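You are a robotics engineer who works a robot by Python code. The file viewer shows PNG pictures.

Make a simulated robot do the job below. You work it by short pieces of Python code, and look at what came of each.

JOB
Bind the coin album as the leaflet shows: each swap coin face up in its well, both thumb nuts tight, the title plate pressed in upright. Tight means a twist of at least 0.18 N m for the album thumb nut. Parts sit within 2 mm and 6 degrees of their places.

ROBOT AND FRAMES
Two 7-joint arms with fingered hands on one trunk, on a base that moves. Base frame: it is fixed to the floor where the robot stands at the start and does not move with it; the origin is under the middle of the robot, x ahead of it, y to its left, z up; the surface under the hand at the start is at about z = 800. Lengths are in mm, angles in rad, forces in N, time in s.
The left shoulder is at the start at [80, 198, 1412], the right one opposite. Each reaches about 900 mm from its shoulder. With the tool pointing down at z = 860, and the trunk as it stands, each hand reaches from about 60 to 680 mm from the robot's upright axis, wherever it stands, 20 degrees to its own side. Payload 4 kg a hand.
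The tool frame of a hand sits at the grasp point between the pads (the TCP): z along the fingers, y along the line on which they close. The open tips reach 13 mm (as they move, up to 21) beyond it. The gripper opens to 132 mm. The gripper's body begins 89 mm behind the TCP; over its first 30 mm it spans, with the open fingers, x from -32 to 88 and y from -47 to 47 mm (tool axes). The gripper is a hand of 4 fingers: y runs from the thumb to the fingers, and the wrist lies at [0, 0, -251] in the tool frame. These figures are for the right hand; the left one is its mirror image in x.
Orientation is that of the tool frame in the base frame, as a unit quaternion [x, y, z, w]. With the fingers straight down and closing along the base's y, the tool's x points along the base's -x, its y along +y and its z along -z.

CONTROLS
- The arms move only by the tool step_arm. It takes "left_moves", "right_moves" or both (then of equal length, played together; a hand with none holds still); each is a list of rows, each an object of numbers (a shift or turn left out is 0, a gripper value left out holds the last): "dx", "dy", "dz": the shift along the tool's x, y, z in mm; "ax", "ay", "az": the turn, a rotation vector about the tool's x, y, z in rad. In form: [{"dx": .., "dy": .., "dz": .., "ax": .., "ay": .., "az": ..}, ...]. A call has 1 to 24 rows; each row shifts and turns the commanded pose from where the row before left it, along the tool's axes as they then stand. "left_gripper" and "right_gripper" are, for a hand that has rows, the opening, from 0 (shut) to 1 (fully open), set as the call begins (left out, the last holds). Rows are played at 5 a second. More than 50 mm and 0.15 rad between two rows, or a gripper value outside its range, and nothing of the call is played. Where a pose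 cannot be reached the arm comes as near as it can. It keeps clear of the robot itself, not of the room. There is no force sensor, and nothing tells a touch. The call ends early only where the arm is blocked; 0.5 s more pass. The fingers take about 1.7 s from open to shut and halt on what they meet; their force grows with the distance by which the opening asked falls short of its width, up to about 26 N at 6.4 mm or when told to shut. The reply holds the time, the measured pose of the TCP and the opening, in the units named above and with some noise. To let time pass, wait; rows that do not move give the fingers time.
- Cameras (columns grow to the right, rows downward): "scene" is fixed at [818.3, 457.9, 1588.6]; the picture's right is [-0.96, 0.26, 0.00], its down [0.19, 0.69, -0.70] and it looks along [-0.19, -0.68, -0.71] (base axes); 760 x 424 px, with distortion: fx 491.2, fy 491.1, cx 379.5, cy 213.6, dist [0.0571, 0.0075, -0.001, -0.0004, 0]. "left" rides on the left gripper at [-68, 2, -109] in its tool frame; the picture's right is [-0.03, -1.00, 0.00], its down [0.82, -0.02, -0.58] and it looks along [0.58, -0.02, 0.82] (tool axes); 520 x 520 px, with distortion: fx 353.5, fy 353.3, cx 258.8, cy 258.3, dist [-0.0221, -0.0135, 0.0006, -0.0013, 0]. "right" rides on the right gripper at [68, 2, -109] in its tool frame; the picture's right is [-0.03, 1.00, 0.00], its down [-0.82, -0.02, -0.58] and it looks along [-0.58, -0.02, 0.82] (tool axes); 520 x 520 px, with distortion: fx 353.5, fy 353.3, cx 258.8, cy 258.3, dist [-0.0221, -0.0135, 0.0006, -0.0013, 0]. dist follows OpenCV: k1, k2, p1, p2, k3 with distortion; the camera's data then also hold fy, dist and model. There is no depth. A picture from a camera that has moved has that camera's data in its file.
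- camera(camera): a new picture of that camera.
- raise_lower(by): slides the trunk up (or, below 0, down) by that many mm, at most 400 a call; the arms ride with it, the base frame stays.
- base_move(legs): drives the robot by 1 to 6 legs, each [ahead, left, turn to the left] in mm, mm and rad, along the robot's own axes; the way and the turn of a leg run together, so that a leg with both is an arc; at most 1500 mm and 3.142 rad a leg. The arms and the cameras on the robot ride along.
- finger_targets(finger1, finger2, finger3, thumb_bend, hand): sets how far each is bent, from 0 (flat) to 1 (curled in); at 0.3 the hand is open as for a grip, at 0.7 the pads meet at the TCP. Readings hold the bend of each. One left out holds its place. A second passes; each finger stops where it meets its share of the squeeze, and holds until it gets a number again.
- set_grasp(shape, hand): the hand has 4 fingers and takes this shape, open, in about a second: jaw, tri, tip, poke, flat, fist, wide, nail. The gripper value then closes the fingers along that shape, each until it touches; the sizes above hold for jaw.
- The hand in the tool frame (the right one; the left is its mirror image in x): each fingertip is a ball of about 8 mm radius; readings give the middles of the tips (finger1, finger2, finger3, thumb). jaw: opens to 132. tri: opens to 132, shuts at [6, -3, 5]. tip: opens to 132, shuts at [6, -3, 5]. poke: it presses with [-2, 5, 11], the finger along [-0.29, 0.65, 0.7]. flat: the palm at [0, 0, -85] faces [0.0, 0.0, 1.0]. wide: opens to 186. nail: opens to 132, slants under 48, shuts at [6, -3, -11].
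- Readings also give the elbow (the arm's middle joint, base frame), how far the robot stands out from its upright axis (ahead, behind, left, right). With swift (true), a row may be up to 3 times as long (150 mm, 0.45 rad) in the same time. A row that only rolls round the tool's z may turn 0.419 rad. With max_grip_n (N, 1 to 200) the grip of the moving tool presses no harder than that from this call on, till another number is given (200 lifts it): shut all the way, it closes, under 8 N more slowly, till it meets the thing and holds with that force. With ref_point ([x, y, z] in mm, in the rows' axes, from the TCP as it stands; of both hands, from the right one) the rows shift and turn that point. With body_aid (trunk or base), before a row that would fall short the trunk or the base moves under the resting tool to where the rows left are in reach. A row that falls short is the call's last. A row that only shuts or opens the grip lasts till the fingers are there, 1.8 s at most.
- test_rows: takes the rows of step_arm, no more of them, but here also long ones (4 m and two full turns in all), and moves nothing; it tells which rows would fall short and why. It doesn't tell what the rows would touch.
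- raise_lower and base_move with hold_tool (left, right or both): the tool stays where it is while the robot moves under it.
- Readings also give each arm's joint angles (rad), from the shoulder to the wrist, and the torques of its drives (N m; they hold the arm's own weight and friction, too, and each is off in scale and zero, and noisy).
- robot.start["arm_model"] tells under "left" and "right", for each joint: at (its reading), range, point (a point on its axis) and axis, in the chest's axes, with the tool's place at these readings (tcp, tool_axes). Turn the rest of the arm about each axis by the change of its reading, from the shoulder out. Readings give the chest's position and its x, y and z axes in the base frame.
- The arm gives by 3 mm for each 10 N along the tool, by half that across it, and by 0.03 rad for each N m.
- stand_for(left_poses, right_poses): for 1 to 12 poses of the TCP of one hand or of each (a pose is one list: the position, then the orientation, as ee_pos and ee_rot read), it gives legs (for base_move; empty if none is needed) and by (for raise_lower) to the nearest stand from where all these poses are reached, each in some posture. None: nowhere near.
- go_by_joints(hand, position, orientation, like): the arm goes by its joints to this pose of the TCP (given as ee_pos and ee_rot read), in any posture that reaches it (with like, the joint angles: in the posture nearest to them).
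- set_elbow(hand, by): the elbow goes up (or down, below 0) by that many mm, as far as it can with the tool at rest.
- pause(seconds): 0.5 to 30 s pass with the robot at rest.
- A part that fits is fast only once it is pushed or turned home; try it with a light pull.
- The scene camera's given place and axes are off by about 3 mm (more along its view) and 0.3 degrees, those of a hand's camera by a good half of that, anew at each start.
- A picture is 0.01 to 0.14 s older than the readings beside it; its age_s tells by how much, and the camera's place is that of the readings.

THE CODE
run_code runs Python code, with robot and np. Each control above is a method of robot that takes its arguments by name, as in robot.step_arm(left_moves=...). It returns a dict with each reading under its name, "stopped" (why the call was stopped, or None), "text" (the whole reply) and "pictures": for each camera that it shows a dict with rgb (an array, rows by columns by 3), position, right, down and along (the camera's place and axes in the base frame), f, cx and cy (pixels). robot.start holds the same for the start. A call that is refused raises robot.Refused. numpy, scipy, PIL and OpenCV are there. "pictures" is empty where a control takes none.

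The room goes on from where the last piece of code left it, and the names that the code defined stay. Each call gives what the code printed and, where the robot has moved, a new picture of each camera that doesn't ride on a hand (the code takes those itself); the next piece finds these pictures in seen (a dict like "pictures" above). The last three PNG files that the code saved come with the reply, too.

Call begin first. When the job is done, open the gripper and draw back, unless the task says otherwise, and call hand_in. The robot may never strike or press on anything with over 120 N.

Request:
begin()

```text
The code runs in /workdir/runs/start0.
clock: 0.0
left_ee_pos: [530.3, 0.3, 1003.6]
left_ee_rot: [-0.001, 1.0, 0.0, -0.001]
left_gripper_width: 131.6
left_shape: jaw
left_bend: [0.3, 0.3, 0.3, 0.3]
left_fingertips: [[-17.9, 73.9, 5.1], [17.8, 73.9, 5.8], [17.8, -74.0, 4.9], [-17.9, -74.5, 4.8]]
left_joint angles: [-0.414, 0.387, 0.316, 1.33, 1.943, 2.756, -2.356]
left_joint torques: [0.11, 13.92, 11.77, 6.8, 0.04, -0.04, -0.1]
left_elbow: [263.5, 116.5, 1151.4]
right_ee_pos: [317.5, -421.1, 1025.1]
right_ee_rot: [0.001, 1.0, 0.0, 0.0]
right_gripper_width: 131.7
right_shape: jaw
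right_bend: [0.3, 0.3, 0.3, 0.3]
right_fingertips: [[18.1, 74.4, 4.6], [-18.2, 74.4, 5.5], [-18.3, -73.6, 5.0], [18.7, -73.6, 4.7]]
right_joint angles: [0.757, -0.672, 1.389, 1.299, 1.99, 2.705, -0.339]
right_joint torques: [-0.2, 5.61, 10.82, 6.84, 0.08, 0.09, 0.09]
right_elbow: [103.9, -219.6, 1177.2]
trunk travel left (down, up): [-822.0, 18.0]
robot x, y, heading: [-0.6, -1.5, -0.003]
stands out: [624.0, 275.0, 286.0, 504.0]
chest position: [1.6, -0.7, 1412.1]
chest axes: [[1.0, 0.0, -0.0019], [0.0, 1.0, 0.001], [0.0019, -0.001, 1.0]]
at 0 s; pictures: scene
```

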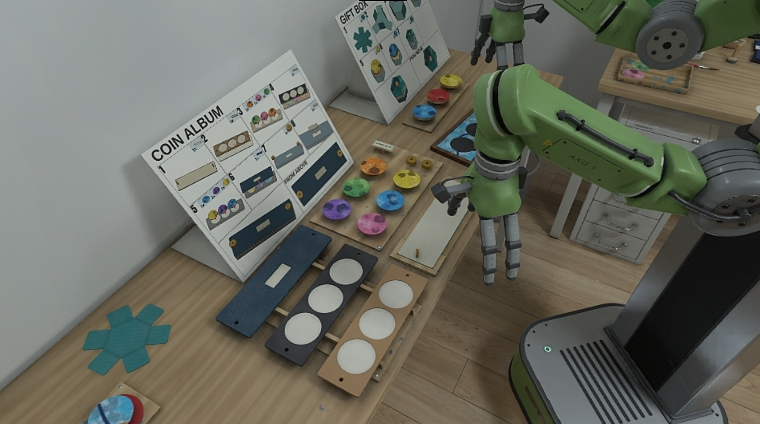

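```python
from PIL import Image
import cv2, json
print(robot.start.keys())
print(robot.start['arm_model'])
def save(p,name,scale=1,crop=None):
    im=Image.fromarray(p['rgb'] if isinstance(p,dict) else p)
    if crop: im=im.crop(crop)
    if scale!=1: im=im.resize((int(im.width*scale),int(im.height*scale)),Image.LANCZOS)
    im.save(name)
r=robot.camera(camera='left'); pl=r['pictures']['left']
print(r['text'])
print({k:v for k,v in pl.items() if k!='rgb'})
save(pl,'l.png',2)
r=robot.camera(camera='right'); pr=r['pictures']['right']
save(pr,'r.png',2)
r=robot.camera(camera='scene'); ps=r['pictures']['scene']
print({k:v for k,v in ps.items() if k!='rgb'})
save(ps,'s.png',3,(130,30,500,410))
```

```text
dict_keys(['stopped', 'text', 'clock', 'left_ee_pos', 'left_ee_rot', 'left_gripper_width', 'left_shape', 'left_bend', 'left_fingertips', 'left_joint angles', 'left_joint torques', 'left_elbow', 'right_ee_pos', 'right_ee_rot', 'right_gripper_width', 'right_shape', 'right_bend', 'right_fingertips', 'right_joint angles', 'right_joint torques', 'right_elbow', 'trunk travel left (down, up)', 'robot x, y, heading', 'stands out', 'chest position', 'chest axes', 'pictures', 'arm_model'])
{'left': {'at': [-0.41329, 0.38746, 0.31556, 1.32942, 1.94255, 2.75605, -2.35637], 'range': [[-1.8675, 1.8675], [-1.15192, 2.16421], [-0.45379, 1.65806], [0.03491, 2.56563], [-2.86234, 2.86234], [-2.86234, 2.86234], [-3.00197, 3.00197]], 'point': [[77.2, 199.0, 100.1], [77.4, 198.9, 0.1], [135.8, 173.3, -155.3], [260.6, 118.5, -259.8], [355.3, 77.0, -248.3], [525.3, 2.5, -155.5], [525.5, 2.4, -225.5]], 'axis': [[-0.0019, 0.001, 1.0], [-0.4016, -0.9158, 0.0002], [-0.4016, -0.9158, 0.0002], [-0.4016, -0.9158, 0.0002], [-0.8191, 0.3592, -0.4473], [-0.6138, 0.6127, 0.4978], [-0.0028, 0.0011, 1.0]], 'slides':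 [False, False, False, False, False, False, False], 'tcp': [526.0, 2.2, -406.9], 'tool_axes': [[-1.0, 0.0001, -0.0028], [0.0001, 1.0, -0.0011], [0.0028, -0.0011, -1.0]]}, 'right': {'at': [0.75782, -0.6716, 1.38893, 1.29887, 1.9895, 2.70578, -0.33929], 'range': [[-1.8675, 1.8675], [-1.15192, 2.16421], [-0.45379, 1.65806], [0.03491, 2.56563], [-2.86234, 2.86234], [-2.86234, 2.86234], [-3.00197, 3.00197]], 'point': [[77.2, -196.0, 100.5], [77.4, -196.1, 0.5], [1.7, -124.4, -131.2], [101.8, -219.1, -233.8], [177.1, -290.3, -224.0], [312.9, -418.9, -134.2], [313.2, -419.0, -204.2]], 'axis': [[0.0019, -0.001, -1.0], [-0.6873, -0.7263, -0.0006], [-0.6873, -0.7263, -0.0006], [-0.6873, -0.7263, -0.0006], [0.6547, -0.6198, 0.4327], [0.8183, -0.2893, -0.4966], [0.0041, -0.0007, -1.0]], 'slides': [False, False, False, False, False, False, False], 'tcp': [313.9, -419.1, -385.6], 'tool_axes': [[-1.0, 0.0009, -0.0041], [0.0009, 1.0, -0.0007], [0.0041, -0.0007, -1.0]]}}
taken
{'position': array([ 597.5,    2.7, 1112.5]), 'right': array([ 0.0261, -0.9997, -0.001 ]), 'down': array([-0.8163, -0.0219,  0.5772]), 'along': array([-0.5771, -0.0143, -0.8166]), 'f': 353.5, 'cx': 258.8, 'cy': 258.3, 'fy': 353.3, 'dist': array([-0.0221, -0.0135,  0.0006, -0.0013,  0.    ]), 'model': 'radial', 'age_s': 0.038}
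{'position': array([ 818.3,  457.9, 1588.6]), 'right': array([-0.9645,  0.2642,  0.    ]), 'down': array([ 0.1881,  0.6868, -0.7021]), 'along': array([-0.1855, -0.6772, -0.7121]), 'f': 491.2, 'cx': 379.5, 'cy': 213.6, 'fy': 491.1, 'dist': array([ 0.0571,  0.0075, -0.001 , -0.0004,  0.    ]), 'model': 'radial', 'age_s': 0.034}
at 0 s; pictures: l.png, r.png, s.png
```

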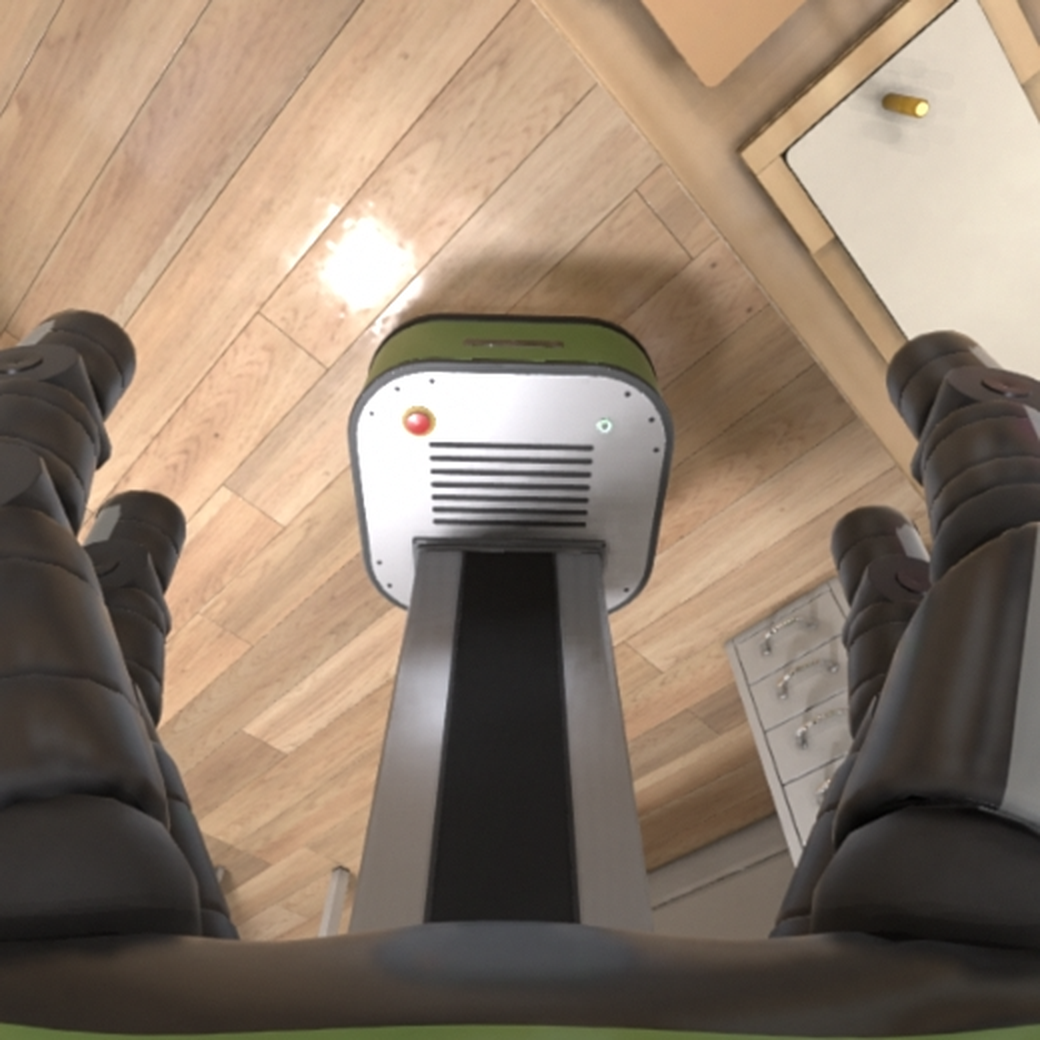

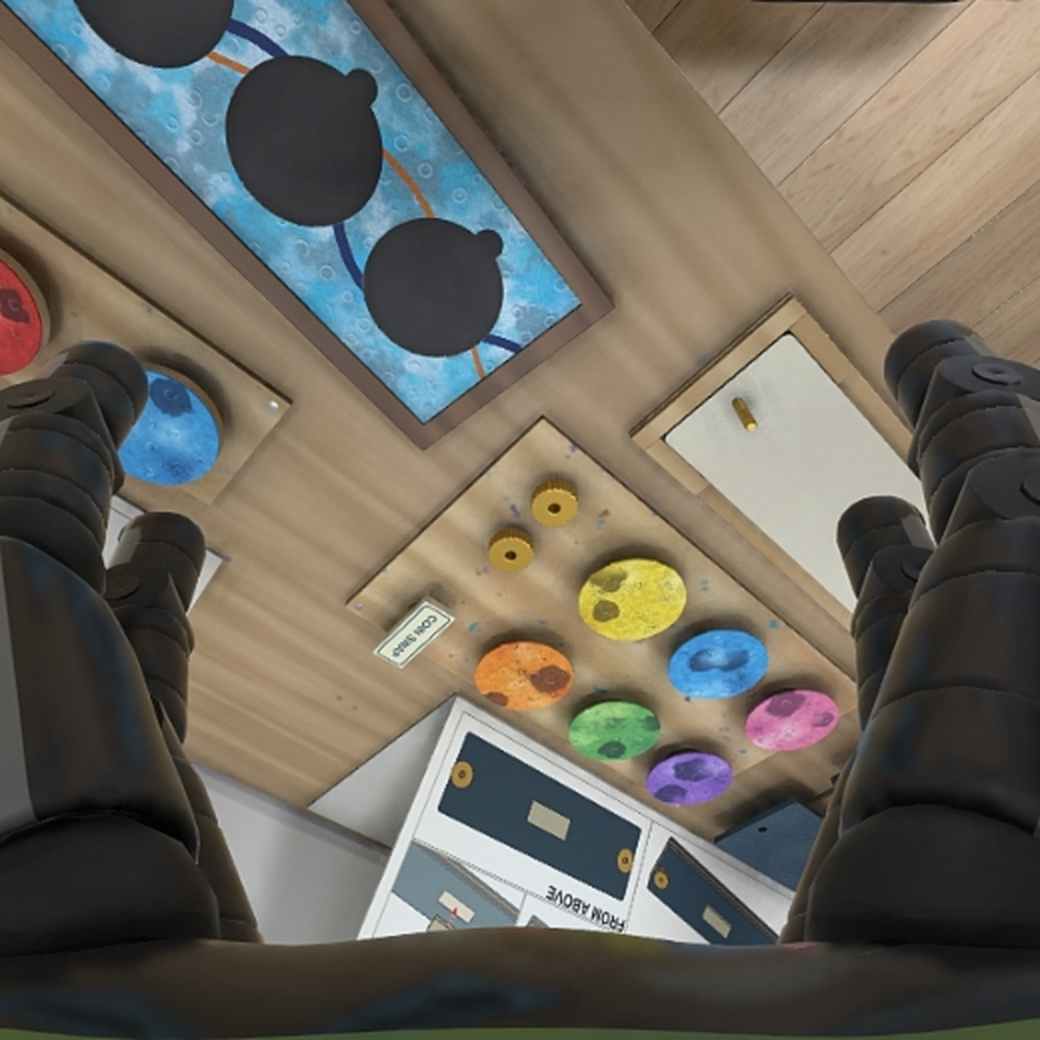

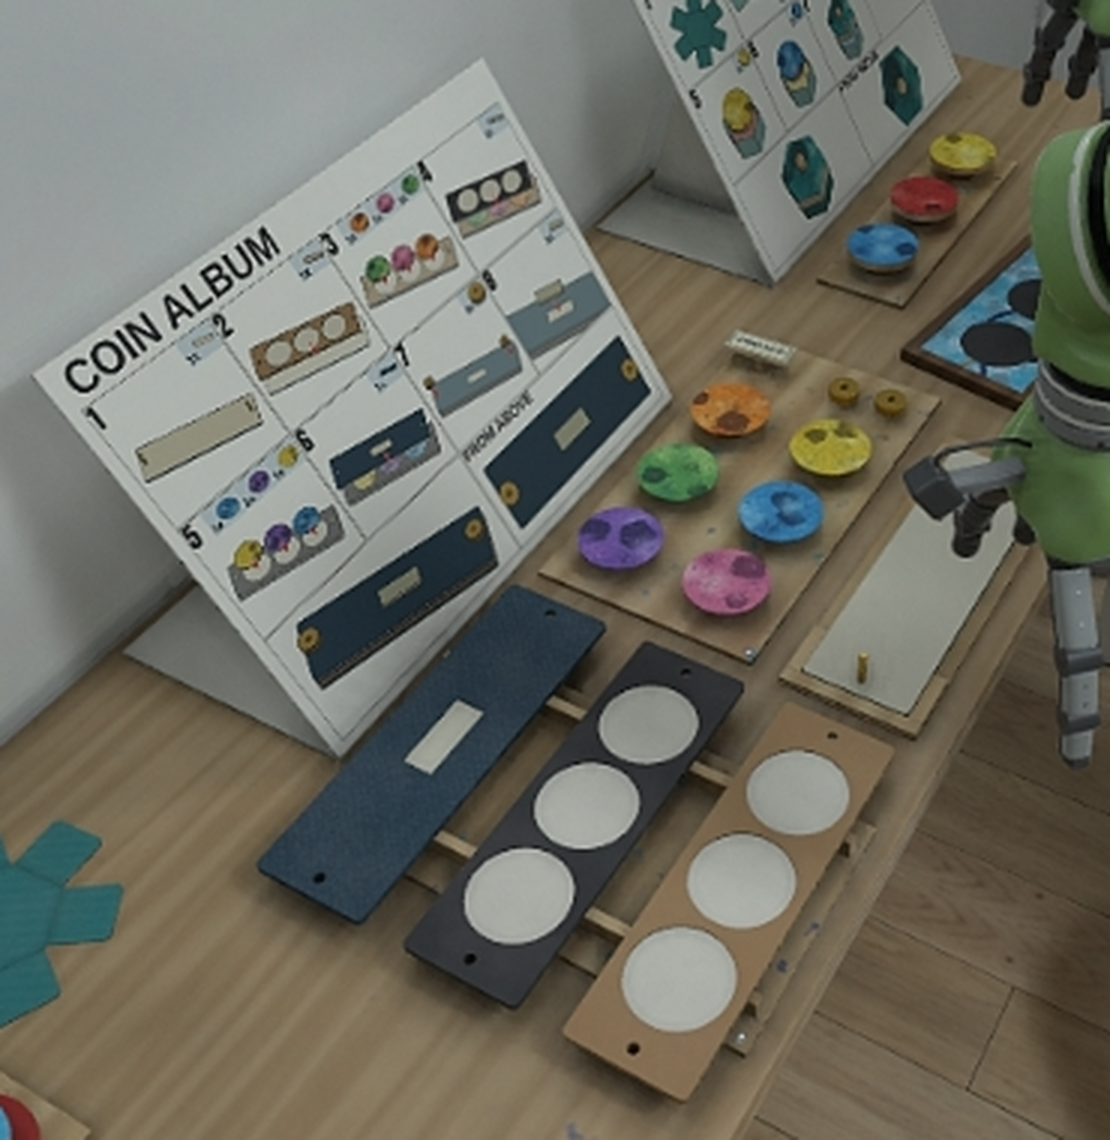

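```python
from scipy.spatial.transform import Rotation as Rot
from scipy.optimize import least_squares
np.set_printoptions(precision=2,suppress=True,linewidth=150)
def K(p): return np.array([[p['f'],0,p['cx']],[0,p.get('fy',p['f']),p['cy']],[0,0,1.]])
def Rc(p):
    M=np.array([p['right'],p['down'],p['along']],float).T
    u,s,vt=np.linalg.svd(M); return u@vt
def ray(p,uv):
    uv=np.array(uv,float).reshape(-1,1,2)
    n=cv2.undistortPoints(uv,K(p),np.array(p['dist'],float)).reshape(-1,2)
    d=np.c_[n,np.ones(len(n))]@Rc(p).T
    return d/np.linalg.norm(d,axis=1,keepdims=True)
def hit(p,uv,z):
    d=ray(p,uv); o=np.array(p['position'],float)
    P=o+d*((z-o[2])/d[:,2])[:,None]
    return P[0] if np.ndim(uv)==1 else P
def proj(p,P):
    Q=(np.array(P,float).reshape(-1,3)-np.array(p['position']))@Rc(p)
    uv,_=cv2.projectPoints(Q,np.zeros(3),np.zeros(3),K(p),np.array(p['dist'],float))
    uv=uv.reshape(-1,2)
    return uv[0] if np.ndim(P)==1 else uv
def tri(obs):
    A=np.zeros((3,3));b=np.zeros(3)
    for p,uv in obs:
        d=ray(p,uv)[0];o=np.array(p['position']);M=np.eye(3)-np.outer(d,d);A+=M;b+=M@o
    P=np.linalg.solve(A,b)
    return P,[np.linalg.norm(proj(p,P)-np.array(uv)) for p,uv in obs]
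def S(u,v): return (130+u/3-0.33,30+v/3-0.33)
def H(u,v): return (u/2-.25,v/2-.25)
for n,a,b in [('yellow',(830,447),(632,598)),('orange',(730,408),(524,675)),('green',(678,471),(614,730)),('blue',(781,511),(718,663)),('purple',(621,537),(689,778)),('pink',(727,581),(792,719)),('nut1',(843,388),(511,554)),('nut2',(890,400),(555,507)),('title',(761,346),(414,633)),('traycorner',(941,399),(542,417))]:
    print(n,tri([(ps,S(*a)),(pr,H(*b))]))
print('post L top',tri([(ps,S(863,656)),(pl,H(921,108))]))
print('post L bot',tri([(ps,S(863,681)),(pl,H(889,101))]))
print('jig corner',tri([(ps,S(917,733)),(pl,H(740,150))]))
print('page corner',tri([(ps,S(893,745)),(pl,H(712,86))]))
print('edge',hit(pl,[H(535,0),H(900,465)],800),hit(pr,[H(625,0),H(890,320)],800),hit(ps,[S(745,1140),S(1030,610)],800))
print('postR',hit(pr,H(739,402),812))
for n,a in [('tanh1',(633,1048)),('tanh2',(832,736)),('blkh1',(469,959)),('blkh2',(685,673)),('covh1',(319,877)),('covh2',(550,612))]:
    print(n,hit(ps,S(*a),830))
for a in [(337,757),(672,397)]: print('leaflet bottom',hit(ps,S(*a),800))
```

```text
yellow (array([ 528.29, -359.72,  826.51]), [np.float64(0.49567565770844746), np.float64(0.995375964526432)])
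orange (array([ 591.71, -424.28,  827.3 ]), [np.float64(0.6877292680520447), np.float64(1.3141366002191792)])
green (array([ 649.12, -363.76,  826.38]), [np.float64(0.587262143229025), np.float64(0.9970346158835888)])
blue (array([ 585.11, -301.41,  825.89]), [np.float64(0.4408385537369307), np.float64(0.7834965398394031)])
purple (array([ 706.09, -305.58,  826.09]), [np.float64(0.46772269103255165), np.float64(0.7089084942056286)])
pink (array([ 642.22, -242.87,  825.46]), [np.float64(0.4317617078359941), np.float64(0.680347871436795)])
nut1 (array([ 495.41, -429.09,  824.1 ]), [np.float64(0.3863395918563556), np.float64(0.8470006637761127)])
nut2 (array([ 463.64, -404.47,  824.41]), [np.float64(0.2707793889435227), np.float64(0.6176263337558526)])
title (array([ 547.88, -488.85,  832.39]), [np.float64(0.6979978798801415), np.float64(1.4915081655932256)])
traycorner (array([ 416.64, -410.4 ,  810.8 ]), [np.float64(0.08125230017849223), np.float64(0.19803789880000858)])
post L top (array([ 580.61, -127.83,  854.69]), [np.float64(0.18953743714646587), np.float64(0.6959715912644651)])
post L bot (array([ 579.95, -127.68,  829.7 ]), [np.float64(0.20636087621419616), np.float64(0.7021664579933264)])
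jig corner (array([561.13, -77.55, 829.94]), [np.float64(0.7121816343772736), np.float64(2.147245168389765)])
page corner (array([582.97, -60.82, 845.73]), [np.float64(0.027247110348152994), np.float64(0.09014650624175792)])
edge [[ 605.48   -3.07  800.  ]
 [ 415.17 -200.08  800.  ]] [[ 242.56 -376.47  800.  ]
 [ 373.07 -239.43  800.  ]] [[ 732.19  134.62  800.  ]
 [ 433.14 -181.53  800.  ]]
postR [ 409.86 -311.18  812.  ]
tanh1 [780.83  83.11 830.  ]
tanh2 [613.47 -88.96 830.  ]
blkh1 [859.07   6.64 830.  ]
blkh2 [ 692.34 -165.11  830.  ]
covh1 [936.88 -70.48 830.  ]
covh2 [ 769.76 -243.43  830.  ]
leaflet bottom [ 924.54 -180.75  800.  ]
leaflet bottom [ 627.36 -484.75  800.  ]
at 0 s; pictures: none, as the robot has not moved
```

```python
TH=-0.768
U=np.array([np.cos(TH),np.sin(TH),0]);V=np.array([-np.sin(TH),np.cos(TH),0]);Z=np.array([0,0,1.])
TW=np.c_[U,V,Z]
def T(P): return np.array(P,float)@TW      # base -> table
def B(p): return np.array(p,float)@TW.T    # table -> base
print('edge',T(hit(pl,[H(535,0),H(900,465)],800)),T(hit(pr,[H(625,0),H(890,320)],800)),T(hit(ps,[S(745,1140),S(1030,610)],800)))
print('base front',hit(pl,[H(510,318),H(380,350),H(650,350)],40))
print('bench',T(hit(ps,[(597,90),(760,130),(612,48)],800)),T(hit(ps,[(552,235),(640,262)],0)))
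print('leaflet top',T(hit(ps,[S(35,375),S(485,60)],1080)))
save(ps,'s.png',2)
```

```text
edge [[437.65 418.42 800.  ]
 [437.63 144.5  800.  ]] [[ 436.01 -102.28  800.  ]
 [ 434.68   86.94  800.  ]] [[433.14 605.48 800.  ]
 [437.67 170.32 800.  ]]
base front [[ 217.81    6.29   40.  ]
 [ 160.16  212.48   40.  ]
 [ 171.83 -217.99   40.  ]]
bench [[ 327.46 -538.42  800.  ]
 [ -77.26 -525.06  800.  ]
 [ 340.42 -819.    800.  ]] [[ 304.99 -720.13    0.  ]
 [ -43.46 -742.45    0.  ]]
leaflet top [[ 914.19  525.72 1080.  ]
 [ 912.77  116.6  1080.  ]]
at 0 s; pictures: s.png
```

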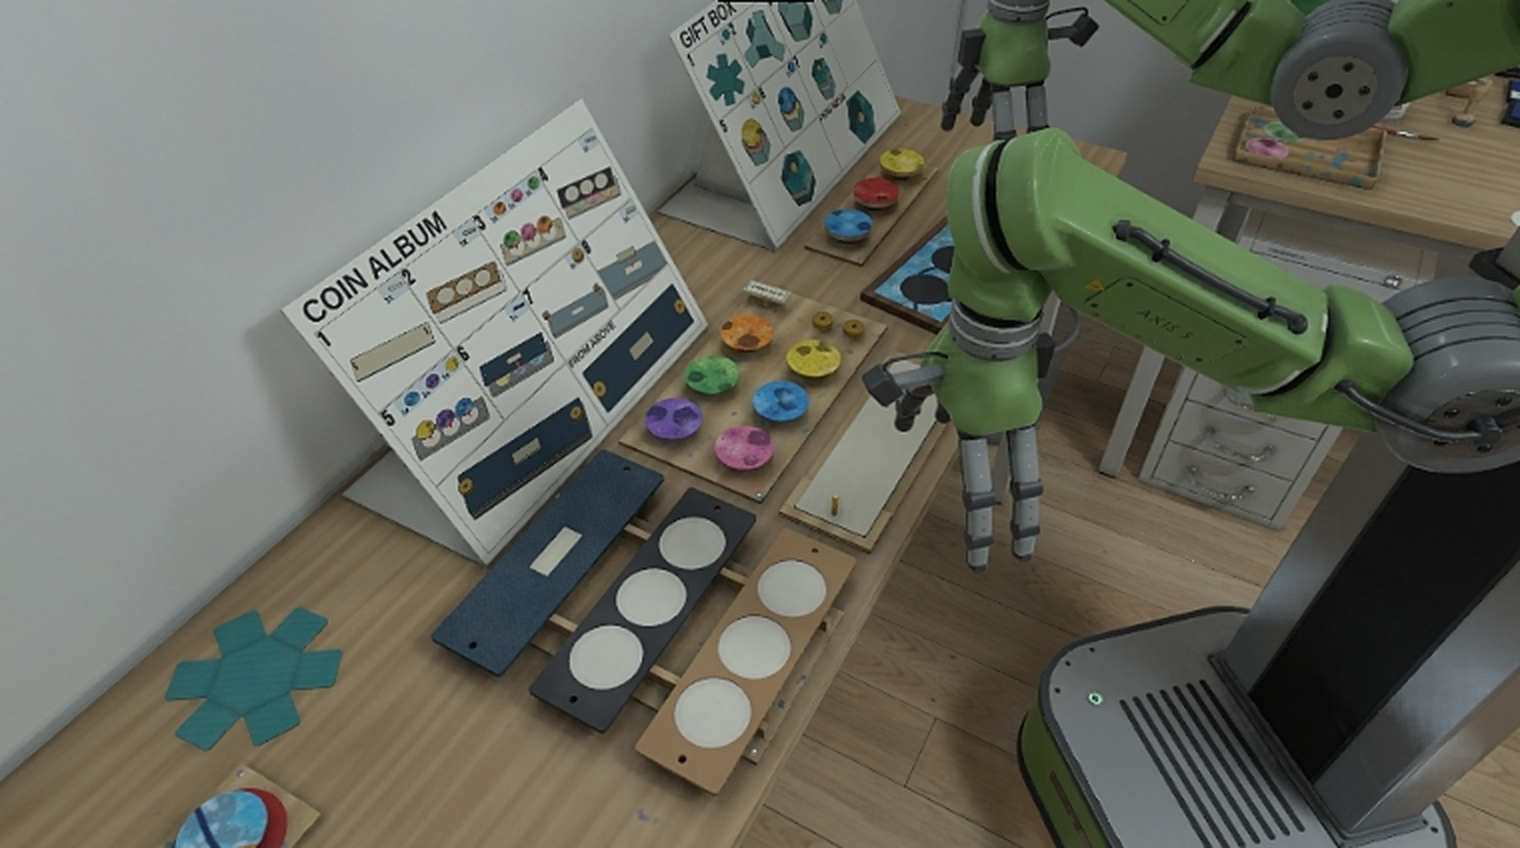

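```python
tgt=B([70,260,0])
r=robot.base_move(legs=[[float(tgt[0]),float(tgt[1]),0],[0,0,TH]])
print(r['text'])
```

```text
clock: 4.1
left_ee_pos: [609.9, -232.8, 1004.0]
left_ee_rot: [0.377, 0.926, 0.001, 0.0]
left_gripper_width: 131.6
left_shape: jaw
left_bend: [0.3, 0.3, 0.3, 0.3]
left_fingertips: [[-17.9, 73.9, 5.1], [17.8, 73.9, 5.8], [17.8, -74.0, 4.9], [-17.9, -74.5, 4.8]]
left_joint angles: [-0.414, 0.387, 0.318, 1.326, 1.941, 2.758, -2.358]
left_joint torques: [-0.76, 13.92, 11.59, 6.57, 0.05, -0.07, -0.07]
left_elbow: [497.6, 36.4, 1151.4]
right_ee_pos: [162.2, -386.5, 1026.1]
right_ee_rot: [0.378, 0.926, 0.001, 0.001]
right_gripper_width: 131.7
right_shape: jaw
right_bend: [0.3, 0.3, 0.3, 0.3]
right_fingertips: [[18.1, 74.4, 4.6], [-18.2, 74.4, 5.5], [-18.3, -73.6, 5.0], [18.7, -73.6, 4.7]]
right_joint angles: [0.756, -0.672, 1.391, 1.295, 1.988, 2.709, -0.34]
right_joint torques: [0.4, 6.24, 10.63, 6.57, 0.05, 0.0, 0.04]
right_elbow: [147.3, -91.5, 1179.1]
trunk travel left (down, up): [-822.0, 18.0]
robot x, y, heading: [228.8, 136.4, -0.777]
stands out: [625.0, 275.0, 286.0, 503.0]
chest position: [230.4, 134.1, 1412.1]
chest axes: [[0.716, -0.6981, -0.002], [0.6981, 0.716, 0.0007], [0.0009, -0.0019, 1.0]]
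at 4 s; pictures: scene
```

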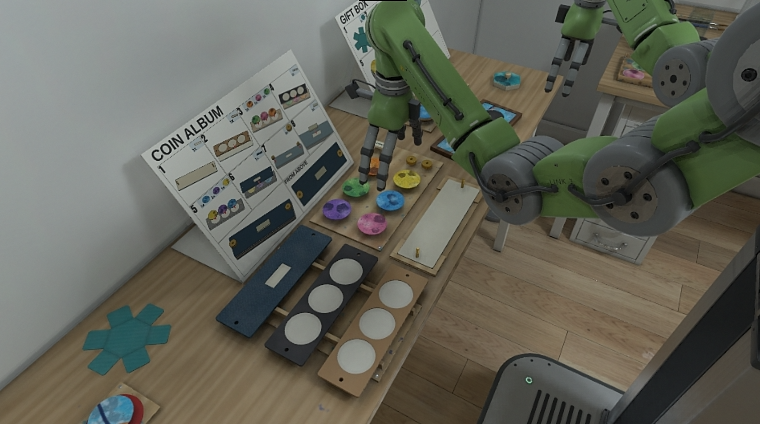

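```python
last=r
LOG=[]
def upd(r):
    global last
    if 'left_ee_pos' in r: last=r
    return r
def meas(h,r=None):
    r=r or last
    return T(r[h+'_ee_pos']), TW.T@Rot.from_quat(r[h+'_ee_rot']).as_matrix()
def Rd(yaw_deg,pitch_deg=0,roll_deg=0):
    # tool down, x at yaw in table frame; pitch about tool y, roll about tool x
    a=np.radians(yaw_deg);x=np.array([np.cos(a),np.sin(a),0]);z=np.array([0,0,-1.]);y=np.cross(z,x)
    return np.c_[x,y,z]@Rot.from_euler('YX',[pitch_deg,roll_deg],degrees=True).as_matrix()
def ypr(R):
    e=Rot.from_matrix(Rd(0).T@R).as_euler('ZYX',degrees=True); e[0]*=-1; return e
CMD={h:meas(h) for h in('left','right')}
def mkrows(p0,R0,p1,R1,step=40,astep=0.13,n=None):
    rv=Rot.from_matrix(R0.T@R1).as_rotvec()
    if n is None: n=max(1,int(np.ceil(max(np.linalg.norm(p1-p0)/step,np.linalg.norm(rv)/astep)-1e-9)))
    rows=[];R=R0.copy()
    for i in range(n):
        d=R.T@((p1-p0)/n);a=rv/n
        rows.append(dict(dx=float(d[0]),dy=float(d[1]),dz=float(d[2]),ax=float(a[0]),ay=float(a[1]),az=float(a[2])))
        R=R@Rot.from_rotvec(a).as_matrix()
    return rows
def show(h,r=None):
    r=r or last
    p,R=meas(h,r)
    print(h,'pos',p,'ypr',ypr(R),'err',p-CMD[h][0],np.degrees(Rot.from_matrix(R@CMD[h][1].T).as_rotvec()),'w',r[h+'_gripper_width'],'stopped',r['stopped'])
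def go(h,p=None,R=None,d=None,grip=None,step=40,astep=0.13,verbose=True,**kw):
    p0,R0=CMD[h]
    p1=p0.copy() if p is None else np.array(p,float)
    if d is not None: p1=p1+np.array(d,float)
    R1=R0 if R is None else R
    rows=mkrows(p0,R0,p1,R1,step,astep)
    for i in range(0,len(rows),24):
        a={h+'_moves':rows[i:i+24]}
        if grip is not None: a[h+'_gripper']=float(grip)
        r=upd(robot.step_arm(**a,**kw))
        if r['stopped']:
            print('STOPPED',r['stopped']); print(r['text'][:600]); CMD[h]=meas(h); show(h); raise RuntimeError('stopped')
    CMD[h]=(p1,R1)
    if verbose: show(h)
    return r
def test(h,p,R):
    rows=mkrows(*CMD[h],np.array(p,float),R,150,0.45)
    return robot.test_rows(**{h+'_moves':rows})['text']
PIC={}
def snap(cam,name=None,scale=2,flip=True,crop=None):
    p=dict(robot.camera(camera=cam)['pictures'][cam])
    # camera data into table frame
    for k in('position','right','down','along'): p[k]=T(p[k])
    p['cam']=cam
    if cam!='scene': p['tcp']=meas(cam)
    if name:
        PIC[name]=p
        if scale: view(p,name+'.png',scale,crop)
    return p
def view(p,name,scale=2,crop=None):
    save(p,name,scale,crop)
for h in CMD: show(h)
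print(test('left',[560,320,1040],Rd(90)))
```

```text
left pos [ 600.43  256.24 1004.  ] ypr [179.7    0.04  -0.11] err [0. 0. 0.] [0. 0. 0.] w 131.6 stopped None
right pos [ 385.17 -165.33 1026.1 ] ypr [179.59  -0.06  -0.15] err [0. 0. 0.] [0. 0. 0.] w 131.7 stopped None
left hand would fall short: row 3, 4 (row 3: joint 3, 7 at its end (1 is at the shoulder); short by 7.0 mm and 0.122 rad; another posture of the arm reaches the last pose; with body_aid the robot looks for a place from which the rows are in reach)
left fingertips at the last pose, as now bent (base frame): [[664.0, -221.0, 1035.0], [689.0, -195.0, 1035.0], [582.0, -92.0, 1035.0], [557.0, -118.0, 1035.0]]
at 4 s; pictures: scene
```

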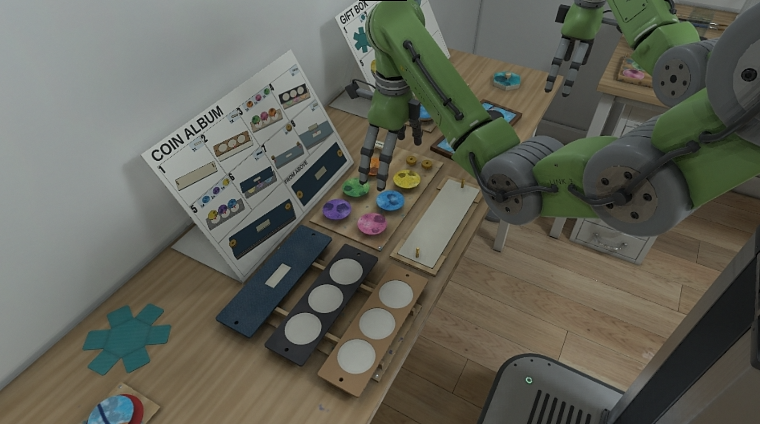

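```python
go('left',[600,300,1010],Rd(270))
go('left',[620,320,1010],Rd(360))
print(last['left_joint angles'])
print(test('left',[690,320,1030],Rd(0,20)))
go('left',[690,320,1030],Rd(0,20))
p=snap('left','leaf0',0)
save(p['rgb'][::-1,::-1].copy(),'a.png',2.5)
```

```text
left pos [ 596.46  300.65 1010.4 ] ypr [-89.73   0.11  -0.04] err [-3.54  0.65  0.4 ] [-0.11  0.04  0.26] w 131.6 stopped None
left pos [ 618.2   318.59 1011.5 ] ypr [ 0.06 -0.15  0.06] err [-1.8  -1.41  1.5 ] [0.06 0.15 0.06] w 131.6 stopped None
[-0.278, 0.511, 0.007, 1.522, 1.913, 2.787, 0.625]
every row is in reach
left fingertips at the last pose, as now bent (base frame): [[654.0, -290.0, 1020.0], [679.0, -313.0, 1032.0], [782.0, -207.0, 1032.0], [757.0, -183.0, 1020.0]]
left pos [ 686.14  321.09 1030.4 ] ypr [-0.07 19.87  0.34] err [-3.86  1.09  0.4 ] [0.32 0.13 0.05] w 131.6 stopped None
at 13 s; pictures: scene, a.png
```

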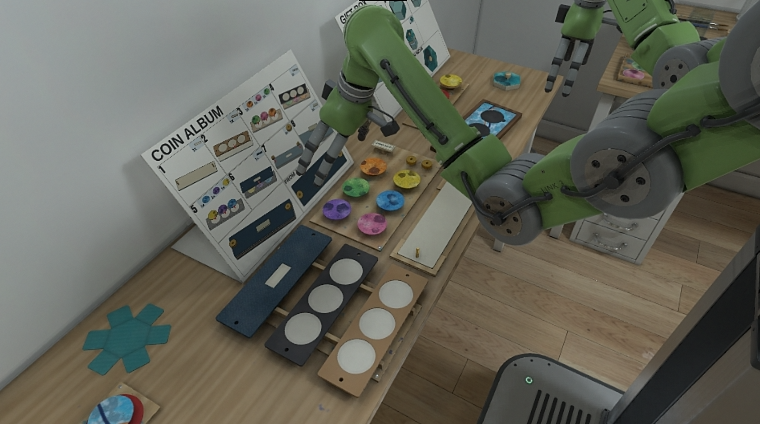

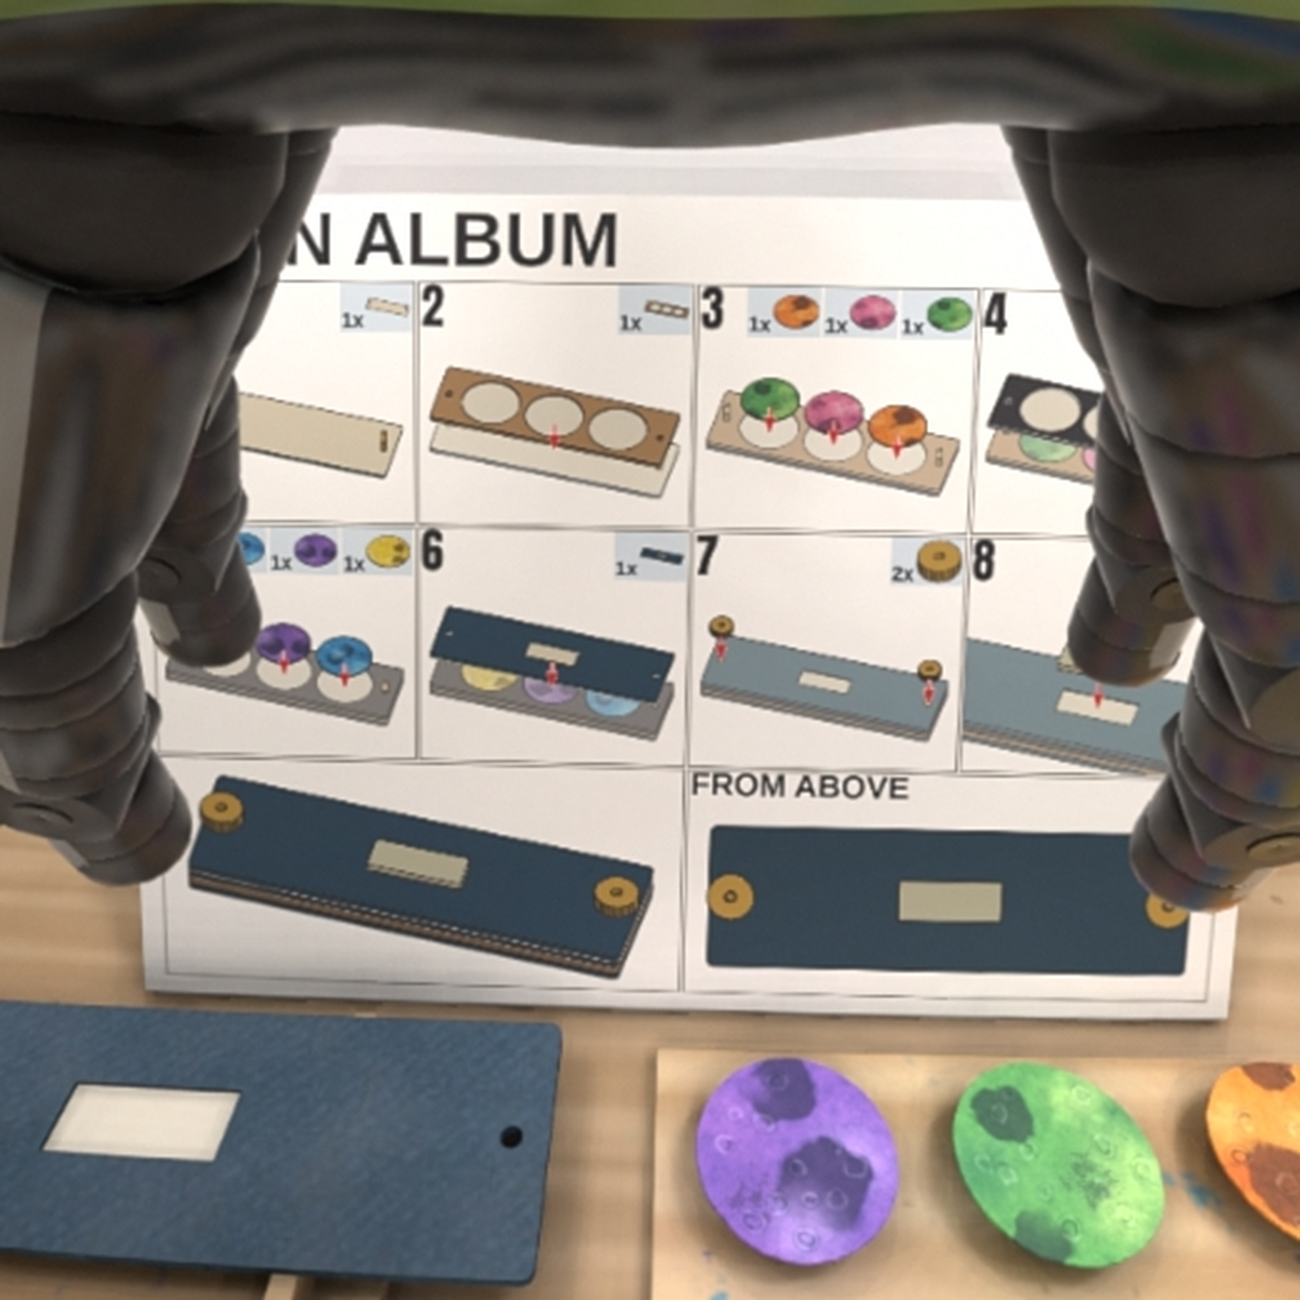

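```python
go('left',[720,420,1010],Rd(0,20))
p=snap('left','leaf1',0)
save(p['rgb'][::-1,::-1].copy(),'a.png',2.5)
go('left',[720,220,1010],Rd(0,20))
p=snap('left','leaf2',0)
save(p['rgb'][::-1,::-1].copy(),'b.png',2.5)
print(last['left_joint angles'],last['chest position'])
```

```text
left pos [ 716.28  423.75 1010.5 ] ypr [-0.04 19.81  0.19] err [-3.72  3.75  0.5 ] [0.17 0.19 0.02] w 131.6 stopped None
left pos [ 714.16  220.25 1012.2 ] ypr [ 0.13 19.95  0.09] err [-5.84  0.25  2.2 ] [0.09 0.05 0.16] w 131.6 stopped None
[-0.45, 0.698, -0.087, 1.337, 2.33, 1.998, 1.333] [229.0, 134.8, 1414.4]
at 16 s; pictures: scene, a.png, b.png
```

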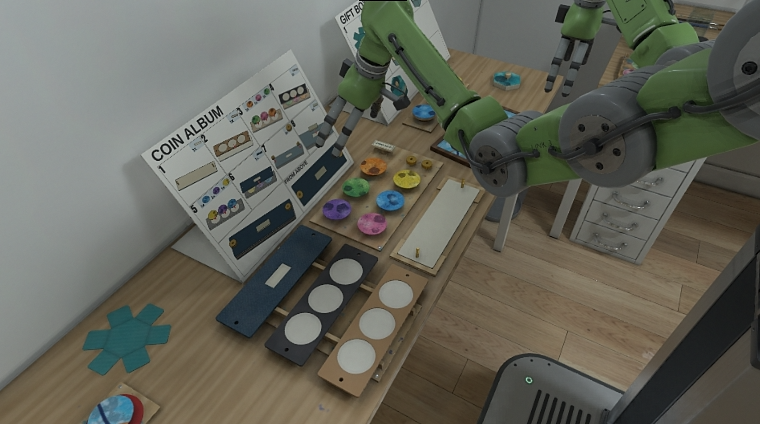

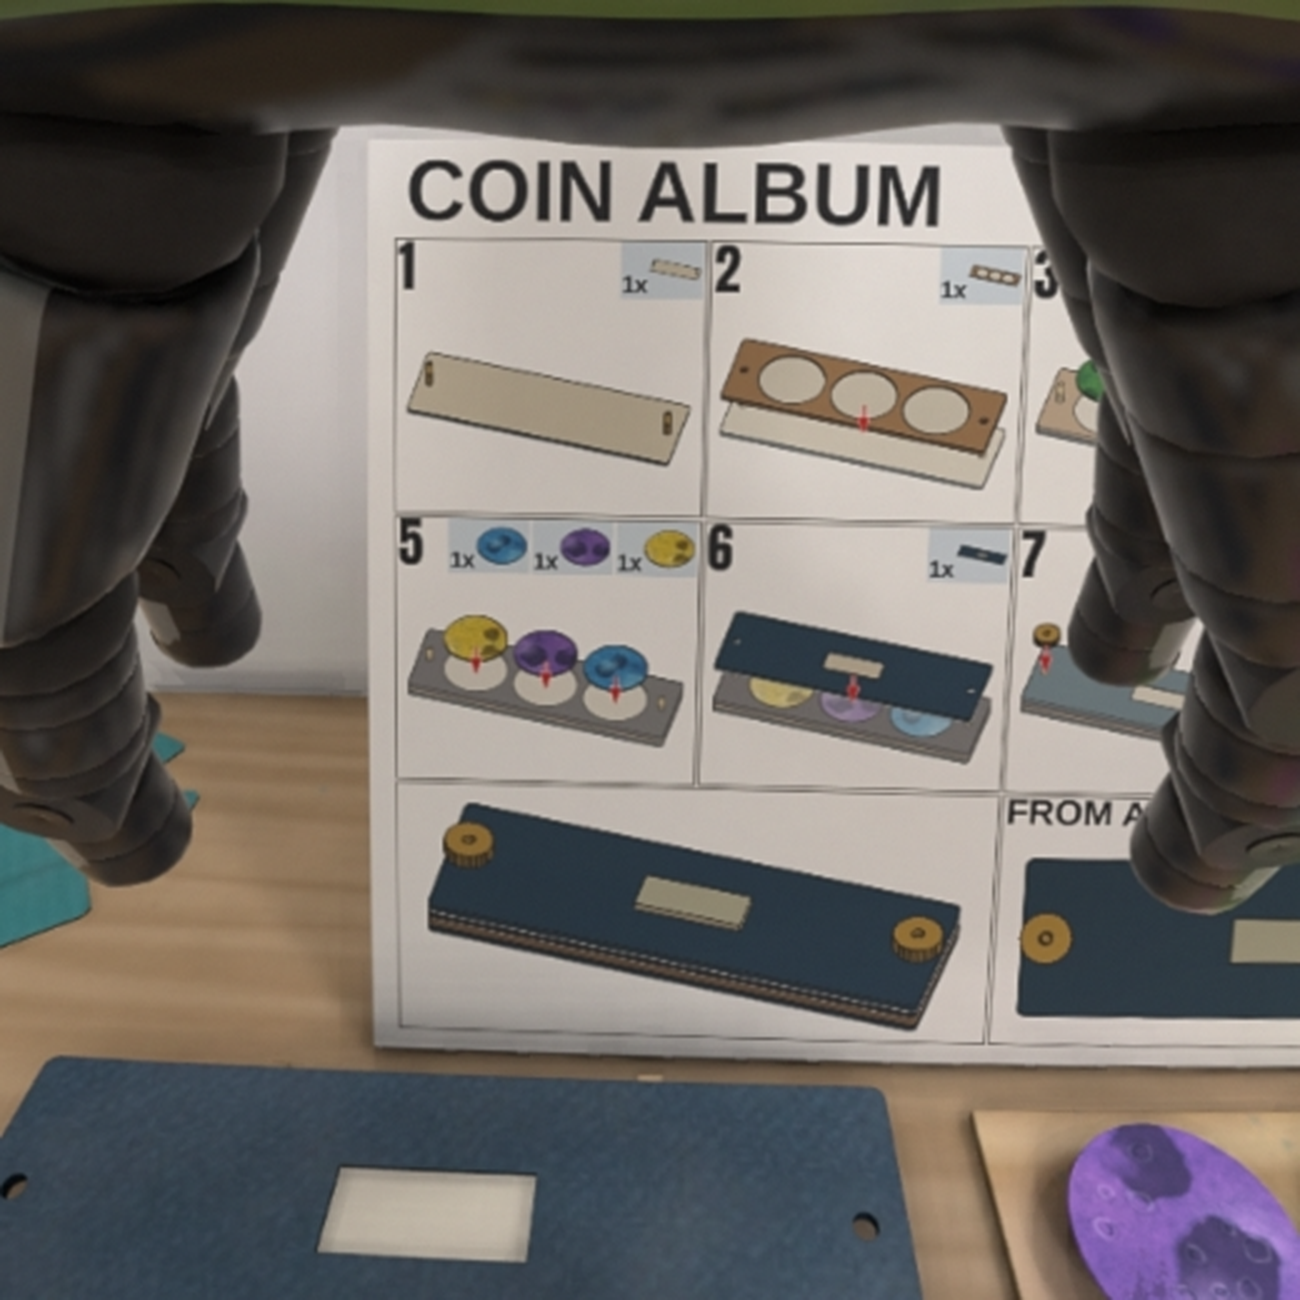

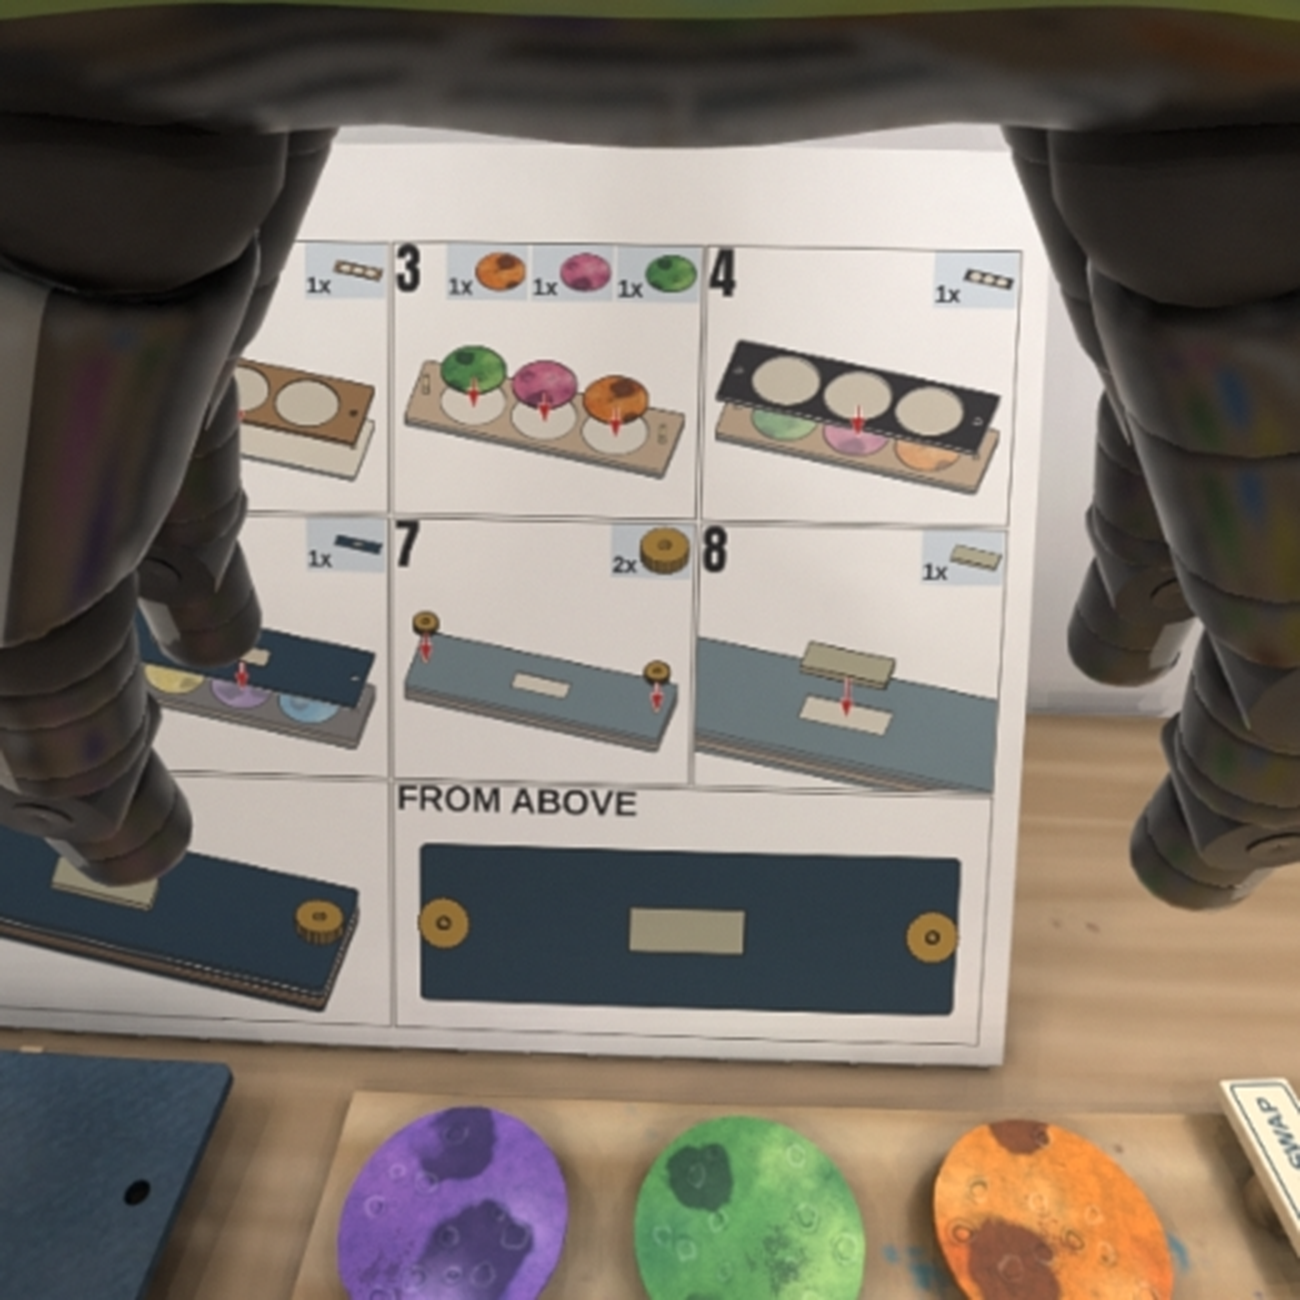

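```python
go('left',[600,220,1000],Rd(0,0))
for i in range(3):
    upd(robot.pause(seconds=0.5)); show('left')
print('zero rows')
for i in range(4):
    go('left',d=[0,0,0])
print('small steps')
for i in range(4):
    go('left',d=[1,0,0])
for i in range(4):
    go('left',d=[-1,0,0])
print(last['robot x, y, heading'],last['chest position'])
```

```text
left pos [ 596.36  221.45 1001.7 ] ypr [ 0.06  0.34 -0.23] err [-3.64  1.45  1.7 ] [-0.23 -0.34  0.06] w 131.6 stopped None
left pos [ 596.79  221.72 1001.3 ] ypr [-0.05 -0.06 -0.15] err [-3.21  1.72  1.3 ] [-0.15  0.06 -0.05] w 131.6 stopped None
left pos [596.57 221.52 999.4 ] ypr [-0.05 -0.06 -0.15] err [-3.43  1.52 -0.6 ] [-0.15  0.06 -0.05] w 131.6 stopped None
left pos [596.5  221.45 999.5 ] ypr [-0.05  0.09 -0.21] err [-3.5   1.45 -0.5 ] [-0.21 -0.09 -0.05] w 131.6 stopped None
zero rows
left pos [596.57 221.52 999.4 ] ypr [-0.05 -0.06 -0.15] err [-3.43  1.52 -0.6 ] [-0.15  0.06 -0.05] w 131.6 stopped None
left pos [596.5  221.45 999.5 ] ypr [-0.05  0.09 -0.21] err [-3.5   1.45 -0.5 ] [-0.21 -0.09 -0.05] w 131.6 stopped None
left pos [596.5  221.45 999.5 ] ypr [-0.05  0.09 -0.21] err [-3.5   1.45 -0.5 ] [-0.21 -0.09 -0.05] w 131.6 stopped None
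left pos [596.5  221.45 999.5 ] ypr [-0.05  0.09 -0.21] err [-3.5   1.45 -0.5 ] [-0.21 -0.09 -0.05] w 131.6 stopped None
small steps
left pos [ 598.05  220.99 1001.2 ] ypr [-0.05 -0.06 -0.15] err [-2.95  0.99  1.2 ] [-0.15  0.06 -0.05] w 131.6 stopped None
left pos [ 597.97  220.78 1000.8 ] ypr [-0.05 -0.06 -0.15] err [-4.03  0.78  0.8 ] [-0.15  0.06 -0.05] w 131.6 stopped None
left pos [ 599.82  221.6  1000.9 ] ypr [-0.05 -0.06 -0.15] err [-3.18  1.6   0.9 ] [-0.15  0.06 -0.05] w 131.6 stopped None
left pos [ 600.59  221.09 1001.2 ] ypr [-0.05 -0.06 -0.15] err [-3.41  1.09  1.2 ] [-0.15  0.06 -0.05] w 131.6 stopped None
left pos [600.8  220.88 998.9 ] ypr [-0.05 -0.06 -0.15] err [-2.2   0.88 -1.1 ] [-0.15  0.06 -0.05] w 131.6 stopped None
left pos [598.89 220.56 999.5 ] ypr [-0.05 -0.06 -0.15] err [-3.11  0.56 -0.5 ] [-0.15  0.06 -0.05] w 131.6 stopped None
left pos [598.18 220.57 999.4 ] ypr [-0.05 -0.06 -0.15] err [-2.82  0.57 -0.6 ] [-0.15  0.06 -0.05] w 131.6 stopped None
left pos [ 597.12  220.8  1000.6 ] ypr [-0.05  0.09 -0.21] err [-2.88  0.8   0.6 ] [-0.21 -0.09 -0.05] w 131.6 stopped None
[228.8, 136.3, -0.776] [230.5, 133.9, 1416.1]
at 24 s; pictures: scene
```

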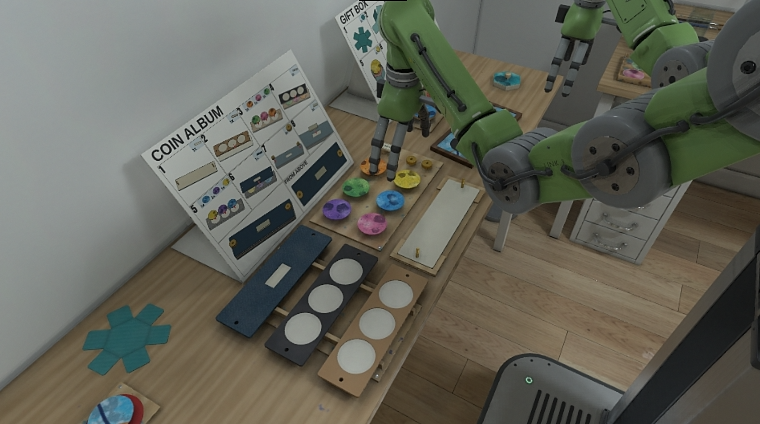

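```python
CMD['left']=(CMD['left'][0]+np.array([-3.2,1.1,0.3]),CMD['left'][1])
CMD['right']=meas('right'); show('right')
def vw(p,name,scale=2,crop=None,flip=True):
    a=p['rgb']
    if crop: a=a[crop[1]:crop[3],crop[0]:crop[2]]
    if flip: a=a[::-1,::-1]
    save(a.copy(),name,scale)
print(test('left',[506,185,950],Rd(0,-25)))
go('left',[506,200,950],Rd(0,-25))
vw(snap('left','L0',0),'a.png')
go('left',[630,150,950],Rd(0,-10))
vw(snap('left','L1',0),'b.png')
go('left',[570,480,970],Rd(0,-20))
vw(snap('left','L2',0),'c.png')
```

```text
right pos [ 385.6 -165.2 1024.9] ypr [179.59  -0.06  -0.15] err [0. 0. 0.] [0. 0. 0.] w 131.7 stopped None
every row is in reach
left fingertips at the last pose, as now bent (base frame): [[427.0, -260.0, 953.0], [451.0, -283.0, 938.0], [554.0, -176.0, 938.0], [530.0, -153.0, 953.0]]
left pos [506.8 199.6 948.9] ypr [  0.11 -24.98   0.15] err [ 0.8 -0.4 -1.1] [ 0.14 -0.02  0.04] w 131.6 stopped None
left pos [631.21 147.79 948.  ] ypr [  0.27 -10.23   0.22] err [ 1.21 -2.21 -2.  ] [0.22 0.23 0.23] w 131.6 stopped None
left pos [570.61 477.27 970.9 ] ypr [  0.36 -20.11   0.01] err [ 0.61 -2.73  0.9 ] [0.01 0.11 0.35] w 131.6 stopped None
at 30 s; pictures: scene, a.png, b.png, c.png
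```

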